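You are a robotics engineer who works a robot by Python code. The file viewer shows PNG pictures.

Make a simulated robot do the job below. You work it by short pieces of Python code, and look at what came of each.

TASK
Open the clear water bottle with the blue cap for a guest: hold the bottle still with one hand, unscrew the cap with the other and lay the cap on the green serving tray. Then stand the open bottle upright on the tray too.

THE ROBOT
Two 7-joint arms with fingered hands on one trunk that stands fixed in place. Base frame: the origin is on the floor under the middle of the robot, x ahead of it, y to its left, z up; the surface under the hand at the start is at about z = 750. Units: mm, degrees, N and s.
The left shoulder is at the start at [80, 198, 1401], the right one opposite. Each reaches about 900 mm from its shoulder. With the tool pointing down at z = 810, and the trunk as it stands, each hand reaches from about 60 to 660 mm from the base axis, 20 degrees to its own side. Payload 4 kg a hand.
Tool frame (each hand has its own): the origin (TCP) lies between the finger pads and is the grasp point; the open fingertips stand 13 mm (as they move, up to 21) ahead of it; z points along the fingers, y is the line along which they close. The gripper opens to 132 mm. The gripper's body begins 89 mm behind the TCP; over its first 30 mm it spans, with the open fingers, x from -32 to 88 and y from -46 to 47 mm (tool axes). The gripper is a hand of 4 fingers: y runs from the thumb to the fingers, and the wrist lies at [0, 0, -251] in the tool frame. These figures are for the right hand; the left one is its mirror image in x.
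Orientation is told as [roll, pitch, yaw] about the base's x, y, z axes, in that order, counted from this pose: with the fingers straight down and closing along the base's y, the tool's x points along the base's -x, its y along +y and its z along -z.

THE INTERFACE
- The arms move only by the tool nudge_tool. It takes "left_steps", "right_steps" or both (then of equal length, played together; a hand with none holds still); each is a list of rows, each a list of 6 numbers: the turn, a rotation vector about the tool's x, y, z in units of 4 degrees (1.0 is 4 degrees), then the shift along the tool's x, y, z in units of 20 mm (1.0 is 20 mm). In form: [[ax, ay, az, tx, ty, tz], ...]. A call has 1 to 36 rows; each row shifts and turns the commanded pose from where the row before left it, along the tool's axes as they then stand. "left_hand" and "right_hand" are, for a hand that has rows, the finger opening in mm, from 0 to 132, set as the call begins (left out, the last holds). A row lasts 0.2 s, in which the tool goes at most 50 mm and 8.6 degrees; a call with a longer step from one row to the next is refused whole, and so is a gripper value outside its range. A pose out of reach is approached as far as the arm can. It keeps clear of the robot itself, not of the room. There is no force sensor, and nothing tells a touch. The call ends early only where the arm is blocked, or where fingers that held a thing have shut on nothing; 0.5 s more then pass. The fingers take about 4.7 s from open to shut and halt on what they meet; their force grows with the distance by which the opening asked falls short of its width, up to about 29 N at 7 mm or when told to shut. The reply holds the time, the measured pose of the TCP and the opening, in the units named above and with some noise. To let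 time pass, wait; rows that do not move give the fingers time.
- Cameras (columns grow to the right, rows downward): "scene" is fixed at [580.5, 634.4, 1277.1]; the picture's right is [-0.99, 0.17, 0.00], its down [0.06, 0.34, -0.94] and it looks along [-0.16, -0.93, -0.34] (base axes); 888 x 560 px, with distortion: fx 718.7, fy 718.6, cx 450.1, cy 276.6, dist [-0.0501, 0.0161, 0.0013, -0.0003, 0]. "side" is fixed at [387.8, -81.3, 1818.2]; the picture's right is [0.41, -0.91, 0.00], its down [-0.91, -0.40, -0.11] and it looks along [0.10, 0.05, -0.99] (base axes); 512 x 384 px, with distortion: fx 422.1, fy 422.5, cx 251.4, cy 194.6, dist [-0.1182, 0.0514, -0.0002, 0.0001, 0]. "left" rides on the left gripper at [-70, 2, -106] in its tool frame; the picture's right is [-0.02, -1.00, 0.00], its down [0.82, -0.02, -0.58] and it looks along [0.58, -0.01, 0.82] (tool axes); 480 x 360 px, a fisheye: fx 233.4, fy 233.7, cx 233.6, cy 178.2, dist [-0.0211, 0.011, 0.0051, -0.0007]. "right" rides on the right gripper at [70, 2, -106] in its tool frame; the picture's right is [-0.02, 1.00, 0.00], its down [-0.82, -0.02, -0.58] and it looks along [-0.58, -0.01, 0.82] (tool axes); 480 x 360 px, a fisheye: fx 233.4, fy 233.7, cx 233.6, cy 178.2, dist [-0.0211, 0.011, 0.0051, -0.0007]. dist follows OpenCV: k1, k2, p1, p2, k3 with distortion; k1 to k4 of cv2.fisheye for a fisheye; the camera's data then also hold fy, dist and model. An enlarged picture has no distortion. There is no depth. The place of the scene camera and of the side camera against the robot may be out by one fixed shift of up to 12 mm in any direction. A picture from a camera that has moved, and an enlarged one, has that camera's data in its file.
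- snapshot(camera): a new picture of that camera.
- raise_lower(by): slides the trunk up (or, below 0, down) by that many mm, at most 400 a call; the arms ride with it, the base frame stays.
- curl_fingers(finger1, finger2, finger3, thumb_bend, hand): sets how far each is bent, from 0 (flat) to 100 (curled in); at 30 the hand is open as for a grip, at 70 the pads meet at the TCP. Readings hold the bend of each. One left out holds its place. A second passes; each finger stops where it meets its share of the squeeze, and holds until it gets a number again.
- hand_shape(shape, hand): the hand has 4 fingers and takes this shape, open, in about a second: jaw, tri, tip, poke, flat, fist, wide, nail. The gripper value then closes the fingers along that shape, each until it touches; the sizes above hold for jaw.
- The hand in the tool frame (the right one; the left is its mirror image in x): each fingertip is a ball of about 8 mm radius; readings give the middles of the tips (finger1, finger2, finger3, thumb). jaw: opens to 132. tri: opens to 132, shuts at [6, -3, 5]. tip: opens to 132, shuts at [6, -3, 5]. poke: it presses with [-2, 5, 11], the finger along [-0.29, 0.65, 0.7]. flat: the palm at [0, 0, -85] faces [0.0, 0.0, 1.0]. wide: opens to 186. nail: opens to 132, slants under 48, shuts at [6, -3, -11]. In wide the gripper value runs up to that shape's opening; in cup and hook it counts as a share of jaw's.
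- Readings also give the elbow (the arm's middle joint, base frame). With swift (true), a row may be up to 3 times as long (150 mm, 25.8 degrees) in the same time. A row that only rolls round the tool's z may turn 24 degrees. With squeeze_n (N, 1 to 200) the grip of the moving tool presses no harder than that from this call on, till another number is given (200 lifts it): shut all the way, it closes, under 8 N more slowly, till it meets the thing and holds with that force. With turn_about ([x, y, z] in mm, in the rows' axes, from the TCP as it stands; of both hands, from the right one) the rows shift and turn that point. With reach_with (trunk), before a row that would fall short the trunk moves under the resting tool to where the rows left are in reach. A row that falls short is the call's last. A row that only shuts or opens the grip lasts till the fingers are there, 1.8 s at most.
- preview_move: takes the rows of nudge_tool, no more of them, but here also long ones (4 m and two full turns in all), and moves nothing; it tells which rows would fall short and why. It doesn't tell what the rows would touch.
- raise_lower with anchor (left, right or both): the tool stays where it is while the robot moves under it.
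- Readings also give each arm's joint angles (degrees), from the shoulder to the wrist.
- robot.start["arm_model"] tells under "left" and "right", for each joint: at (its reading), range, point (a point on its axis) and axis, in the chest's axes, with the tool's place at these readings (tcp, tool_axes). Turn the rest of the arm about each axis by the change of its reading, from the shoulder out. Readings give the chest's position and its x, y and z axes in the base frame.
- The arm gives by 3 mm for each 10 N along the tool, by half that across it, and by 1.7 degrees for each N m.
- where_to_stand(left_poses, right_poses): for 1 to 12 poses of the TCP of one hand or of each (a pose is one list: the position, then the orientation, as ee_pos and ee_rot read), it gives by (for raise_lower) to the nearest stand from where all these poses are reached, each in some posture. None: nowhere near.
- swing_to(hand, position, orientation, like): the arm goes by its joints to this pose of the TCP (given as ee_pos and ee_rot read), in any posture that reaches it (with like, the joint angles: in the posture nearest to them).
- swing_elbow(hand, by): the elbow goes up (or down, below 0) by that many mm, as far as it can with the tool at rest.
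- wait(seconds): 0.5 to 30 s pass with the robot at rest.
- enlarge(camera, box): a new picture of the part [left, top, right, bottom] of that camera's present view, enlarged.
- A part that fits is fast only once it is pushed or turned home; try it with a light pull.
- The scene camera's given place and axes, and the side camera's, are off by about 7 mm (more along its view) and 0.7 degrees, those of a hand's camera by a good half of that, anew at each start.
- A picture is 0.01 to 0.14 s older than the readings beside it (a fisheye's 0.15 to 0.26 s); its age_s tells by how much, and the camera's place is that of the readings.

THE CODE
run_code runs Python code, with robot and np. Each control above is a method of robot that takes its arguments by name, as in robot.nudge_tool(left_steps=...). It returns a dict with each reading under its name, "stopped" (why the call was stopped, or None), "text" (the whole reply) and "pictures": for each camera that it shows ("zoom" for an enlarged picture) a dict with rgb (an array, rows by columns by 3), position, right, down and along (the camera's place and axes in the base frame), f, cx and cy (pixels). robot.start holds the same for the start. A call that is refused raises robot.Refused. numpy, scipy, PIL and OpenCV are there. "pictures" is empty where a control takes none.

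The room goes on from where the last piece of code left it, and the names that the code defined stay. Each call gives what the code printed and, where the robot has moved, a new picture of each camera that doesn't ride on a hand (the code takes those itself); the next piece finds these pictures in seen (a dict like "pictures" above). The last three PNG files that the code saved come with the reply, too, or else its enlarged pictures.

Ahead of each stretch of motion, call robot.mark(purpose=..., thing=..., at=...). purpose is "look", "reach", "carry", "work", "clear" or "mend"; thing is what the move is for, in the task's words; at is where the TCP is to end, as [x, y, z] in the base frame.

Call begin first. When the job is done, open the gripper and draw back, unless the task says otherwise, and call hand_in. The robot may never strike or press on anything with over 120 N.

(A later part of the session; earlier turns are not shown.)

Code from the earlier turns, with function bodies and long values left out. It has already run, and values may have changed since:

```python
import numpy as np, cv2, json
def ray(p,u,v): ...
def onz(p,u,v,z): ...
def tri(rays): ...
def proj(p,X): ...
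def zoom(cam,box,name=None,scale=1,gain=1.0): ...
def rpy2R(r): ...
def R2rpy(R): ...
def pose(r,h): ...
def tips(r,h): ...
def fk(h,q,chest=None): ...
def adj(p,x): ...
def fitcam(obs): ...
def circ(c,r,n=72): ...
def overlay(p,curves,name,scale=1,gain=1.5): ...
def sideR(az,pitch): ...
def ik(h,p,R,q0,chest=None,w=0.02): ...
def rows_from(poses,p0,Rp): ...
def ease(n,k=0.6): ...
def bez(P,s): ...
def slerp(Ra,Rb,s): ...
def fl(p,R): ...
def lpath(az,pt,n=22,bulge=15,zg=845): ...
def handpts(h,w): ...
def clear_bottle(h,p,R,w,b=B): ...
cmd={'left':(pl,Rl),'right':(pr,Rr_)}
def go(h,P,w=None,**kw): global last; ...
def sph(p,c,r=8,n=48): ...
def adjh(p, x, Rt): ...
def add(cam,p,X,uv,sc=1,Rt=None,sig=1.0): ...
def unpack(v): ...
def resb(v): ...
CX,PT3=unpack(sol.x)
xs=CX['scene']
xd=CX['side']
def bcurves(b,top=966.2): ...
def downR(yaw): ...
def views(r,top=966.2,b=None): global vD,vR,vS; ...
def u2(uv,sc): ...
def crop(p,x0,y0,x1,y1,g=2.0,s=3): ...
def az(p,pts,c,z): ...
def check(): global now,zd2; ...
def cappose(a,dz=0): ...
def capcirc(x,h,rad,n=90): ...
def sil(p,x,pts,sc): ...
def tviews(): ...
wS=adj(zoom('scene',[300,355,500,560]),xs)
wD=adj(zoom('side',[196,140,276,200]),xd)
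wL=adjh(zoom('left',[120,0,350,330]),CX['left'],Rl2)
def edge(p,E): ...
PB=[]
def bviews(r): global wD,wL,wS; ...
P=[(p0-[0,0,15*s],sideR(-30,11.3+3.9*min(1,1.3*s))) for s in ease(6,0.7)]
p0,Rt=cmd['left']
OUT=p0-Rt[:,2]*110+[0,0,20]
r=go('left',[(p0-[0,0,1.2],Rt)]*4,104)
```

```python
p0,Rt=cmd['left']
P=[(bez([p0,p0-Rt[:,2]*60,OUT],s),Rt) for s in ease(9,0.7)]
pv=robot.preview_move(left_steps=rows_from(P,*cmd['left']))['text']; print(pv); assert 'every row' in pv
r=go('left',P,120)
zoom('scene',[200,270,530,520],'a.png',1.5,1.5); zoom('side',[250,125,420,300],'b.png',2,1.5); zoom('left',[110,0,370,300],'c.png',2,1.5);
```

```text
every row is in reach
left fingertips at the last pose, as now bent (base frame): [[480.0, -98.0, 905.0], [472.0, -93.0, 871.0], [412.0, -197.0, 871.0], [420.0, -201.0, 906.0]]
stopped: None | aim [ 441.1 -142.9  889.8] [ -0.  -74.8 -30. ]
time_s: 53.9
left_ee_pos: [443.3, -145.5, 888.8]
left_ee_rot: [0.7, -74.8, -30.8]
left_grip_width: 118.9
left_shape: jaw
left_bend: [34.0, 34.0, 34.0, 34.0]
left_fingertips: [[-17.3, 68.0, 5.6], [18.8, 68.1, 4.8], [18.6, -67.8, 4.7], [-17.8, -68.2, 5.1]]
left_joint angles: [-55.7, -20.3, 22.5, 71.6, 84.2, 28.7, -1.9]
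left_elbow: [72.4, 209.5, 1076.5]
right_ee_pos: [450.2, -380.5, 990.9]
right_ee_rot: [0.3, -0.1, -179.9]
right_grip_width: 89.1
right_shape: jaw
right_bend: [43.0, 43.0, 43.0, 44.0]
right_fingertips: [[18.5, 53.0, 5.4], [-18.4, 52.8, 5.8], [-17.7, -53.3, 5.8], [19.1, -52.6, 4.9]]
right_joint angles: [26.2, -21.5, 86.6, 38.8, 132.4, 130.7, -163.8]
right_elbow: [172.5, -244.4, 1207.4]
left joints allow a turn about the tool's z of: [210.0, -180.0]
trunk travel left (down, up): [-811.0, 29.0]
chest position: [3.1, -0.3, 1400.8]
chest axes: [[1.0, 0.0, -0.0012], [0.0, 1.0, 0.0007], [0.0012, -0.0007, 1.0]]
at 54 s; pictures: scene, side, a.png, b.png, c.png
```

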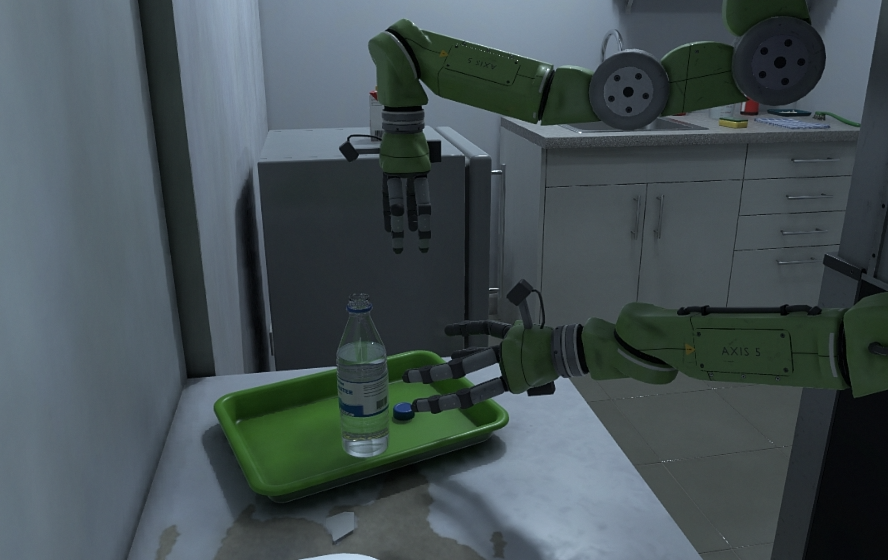

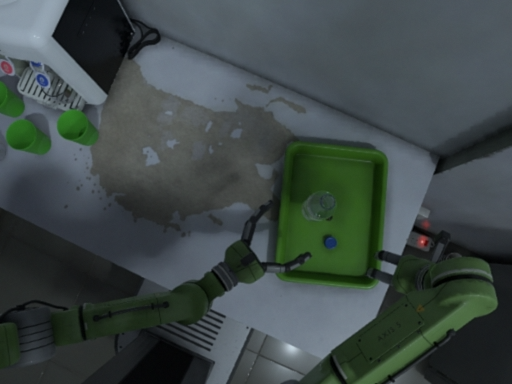

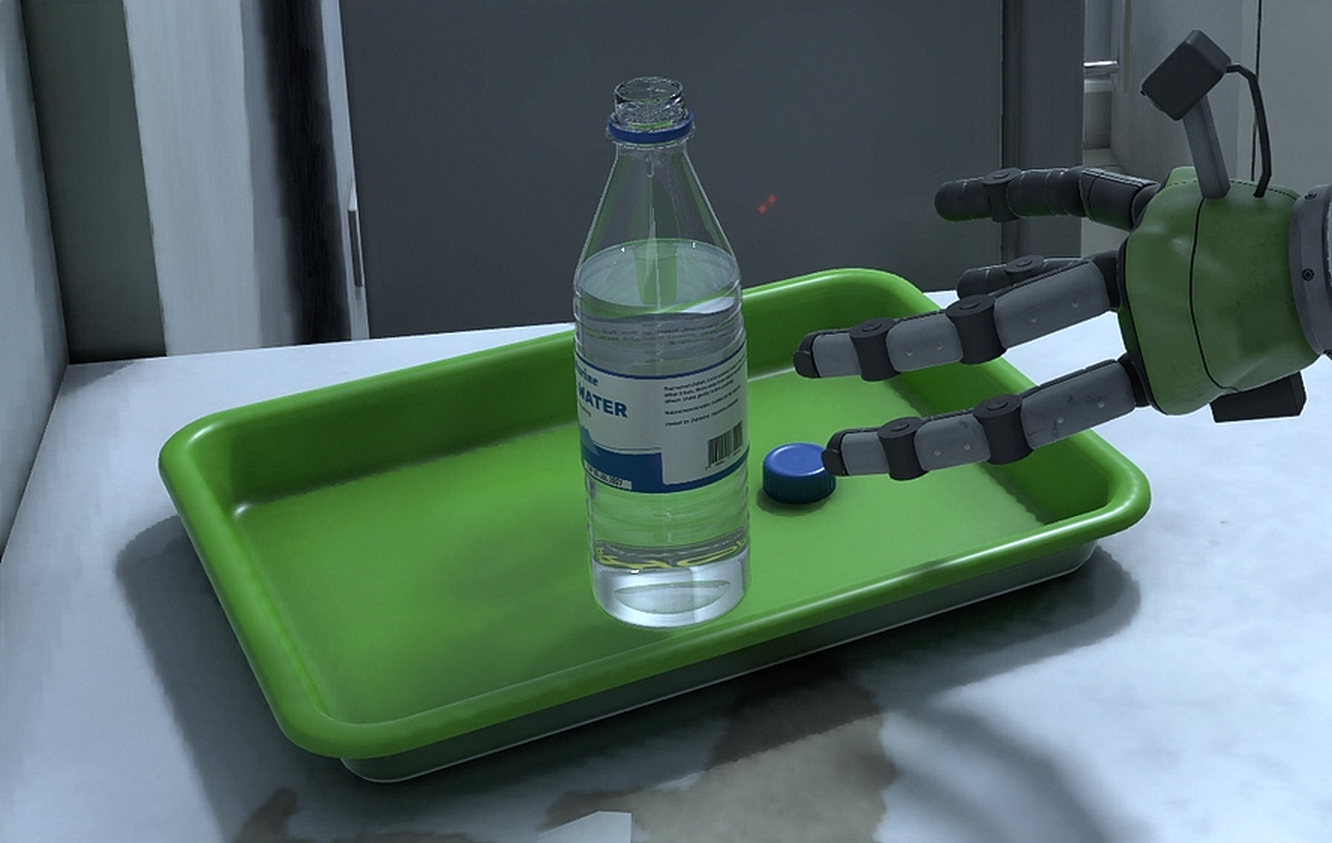

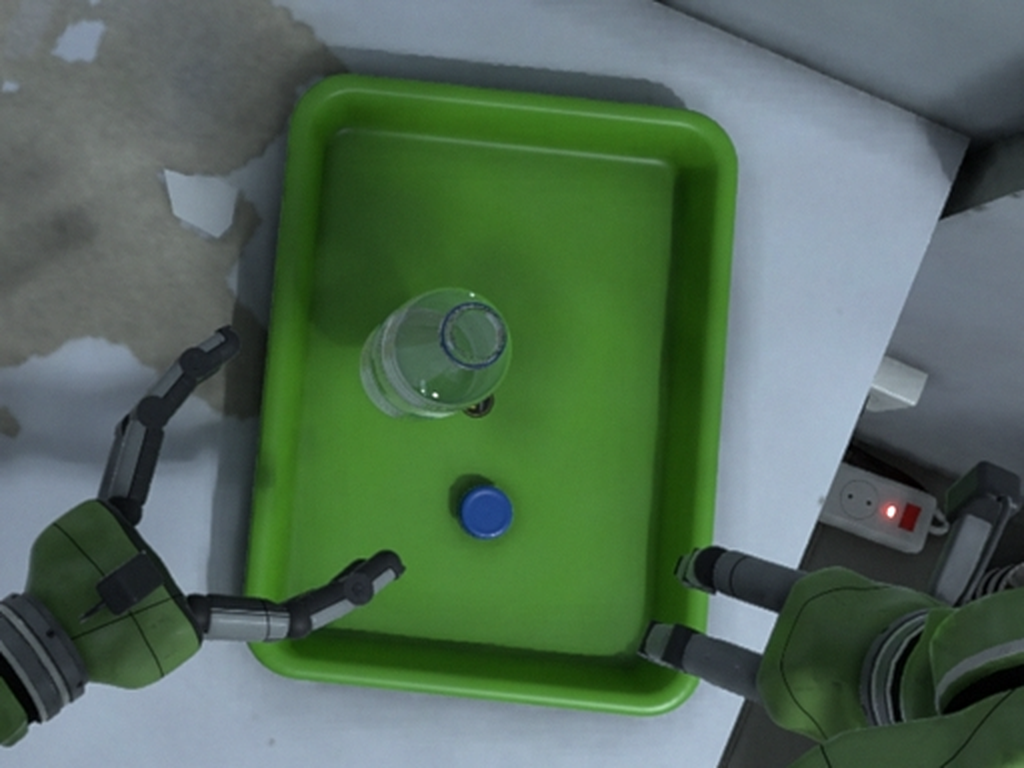

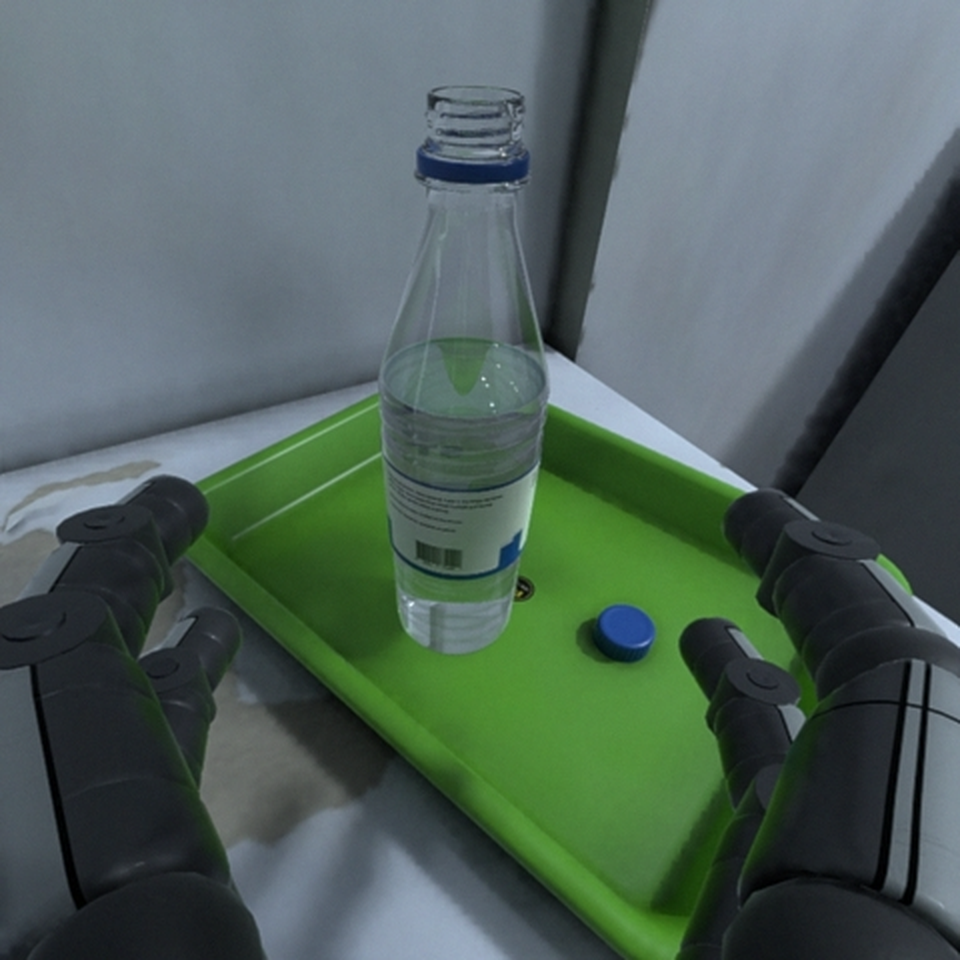

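Request:
hand_in()

```text
Handed in.
```

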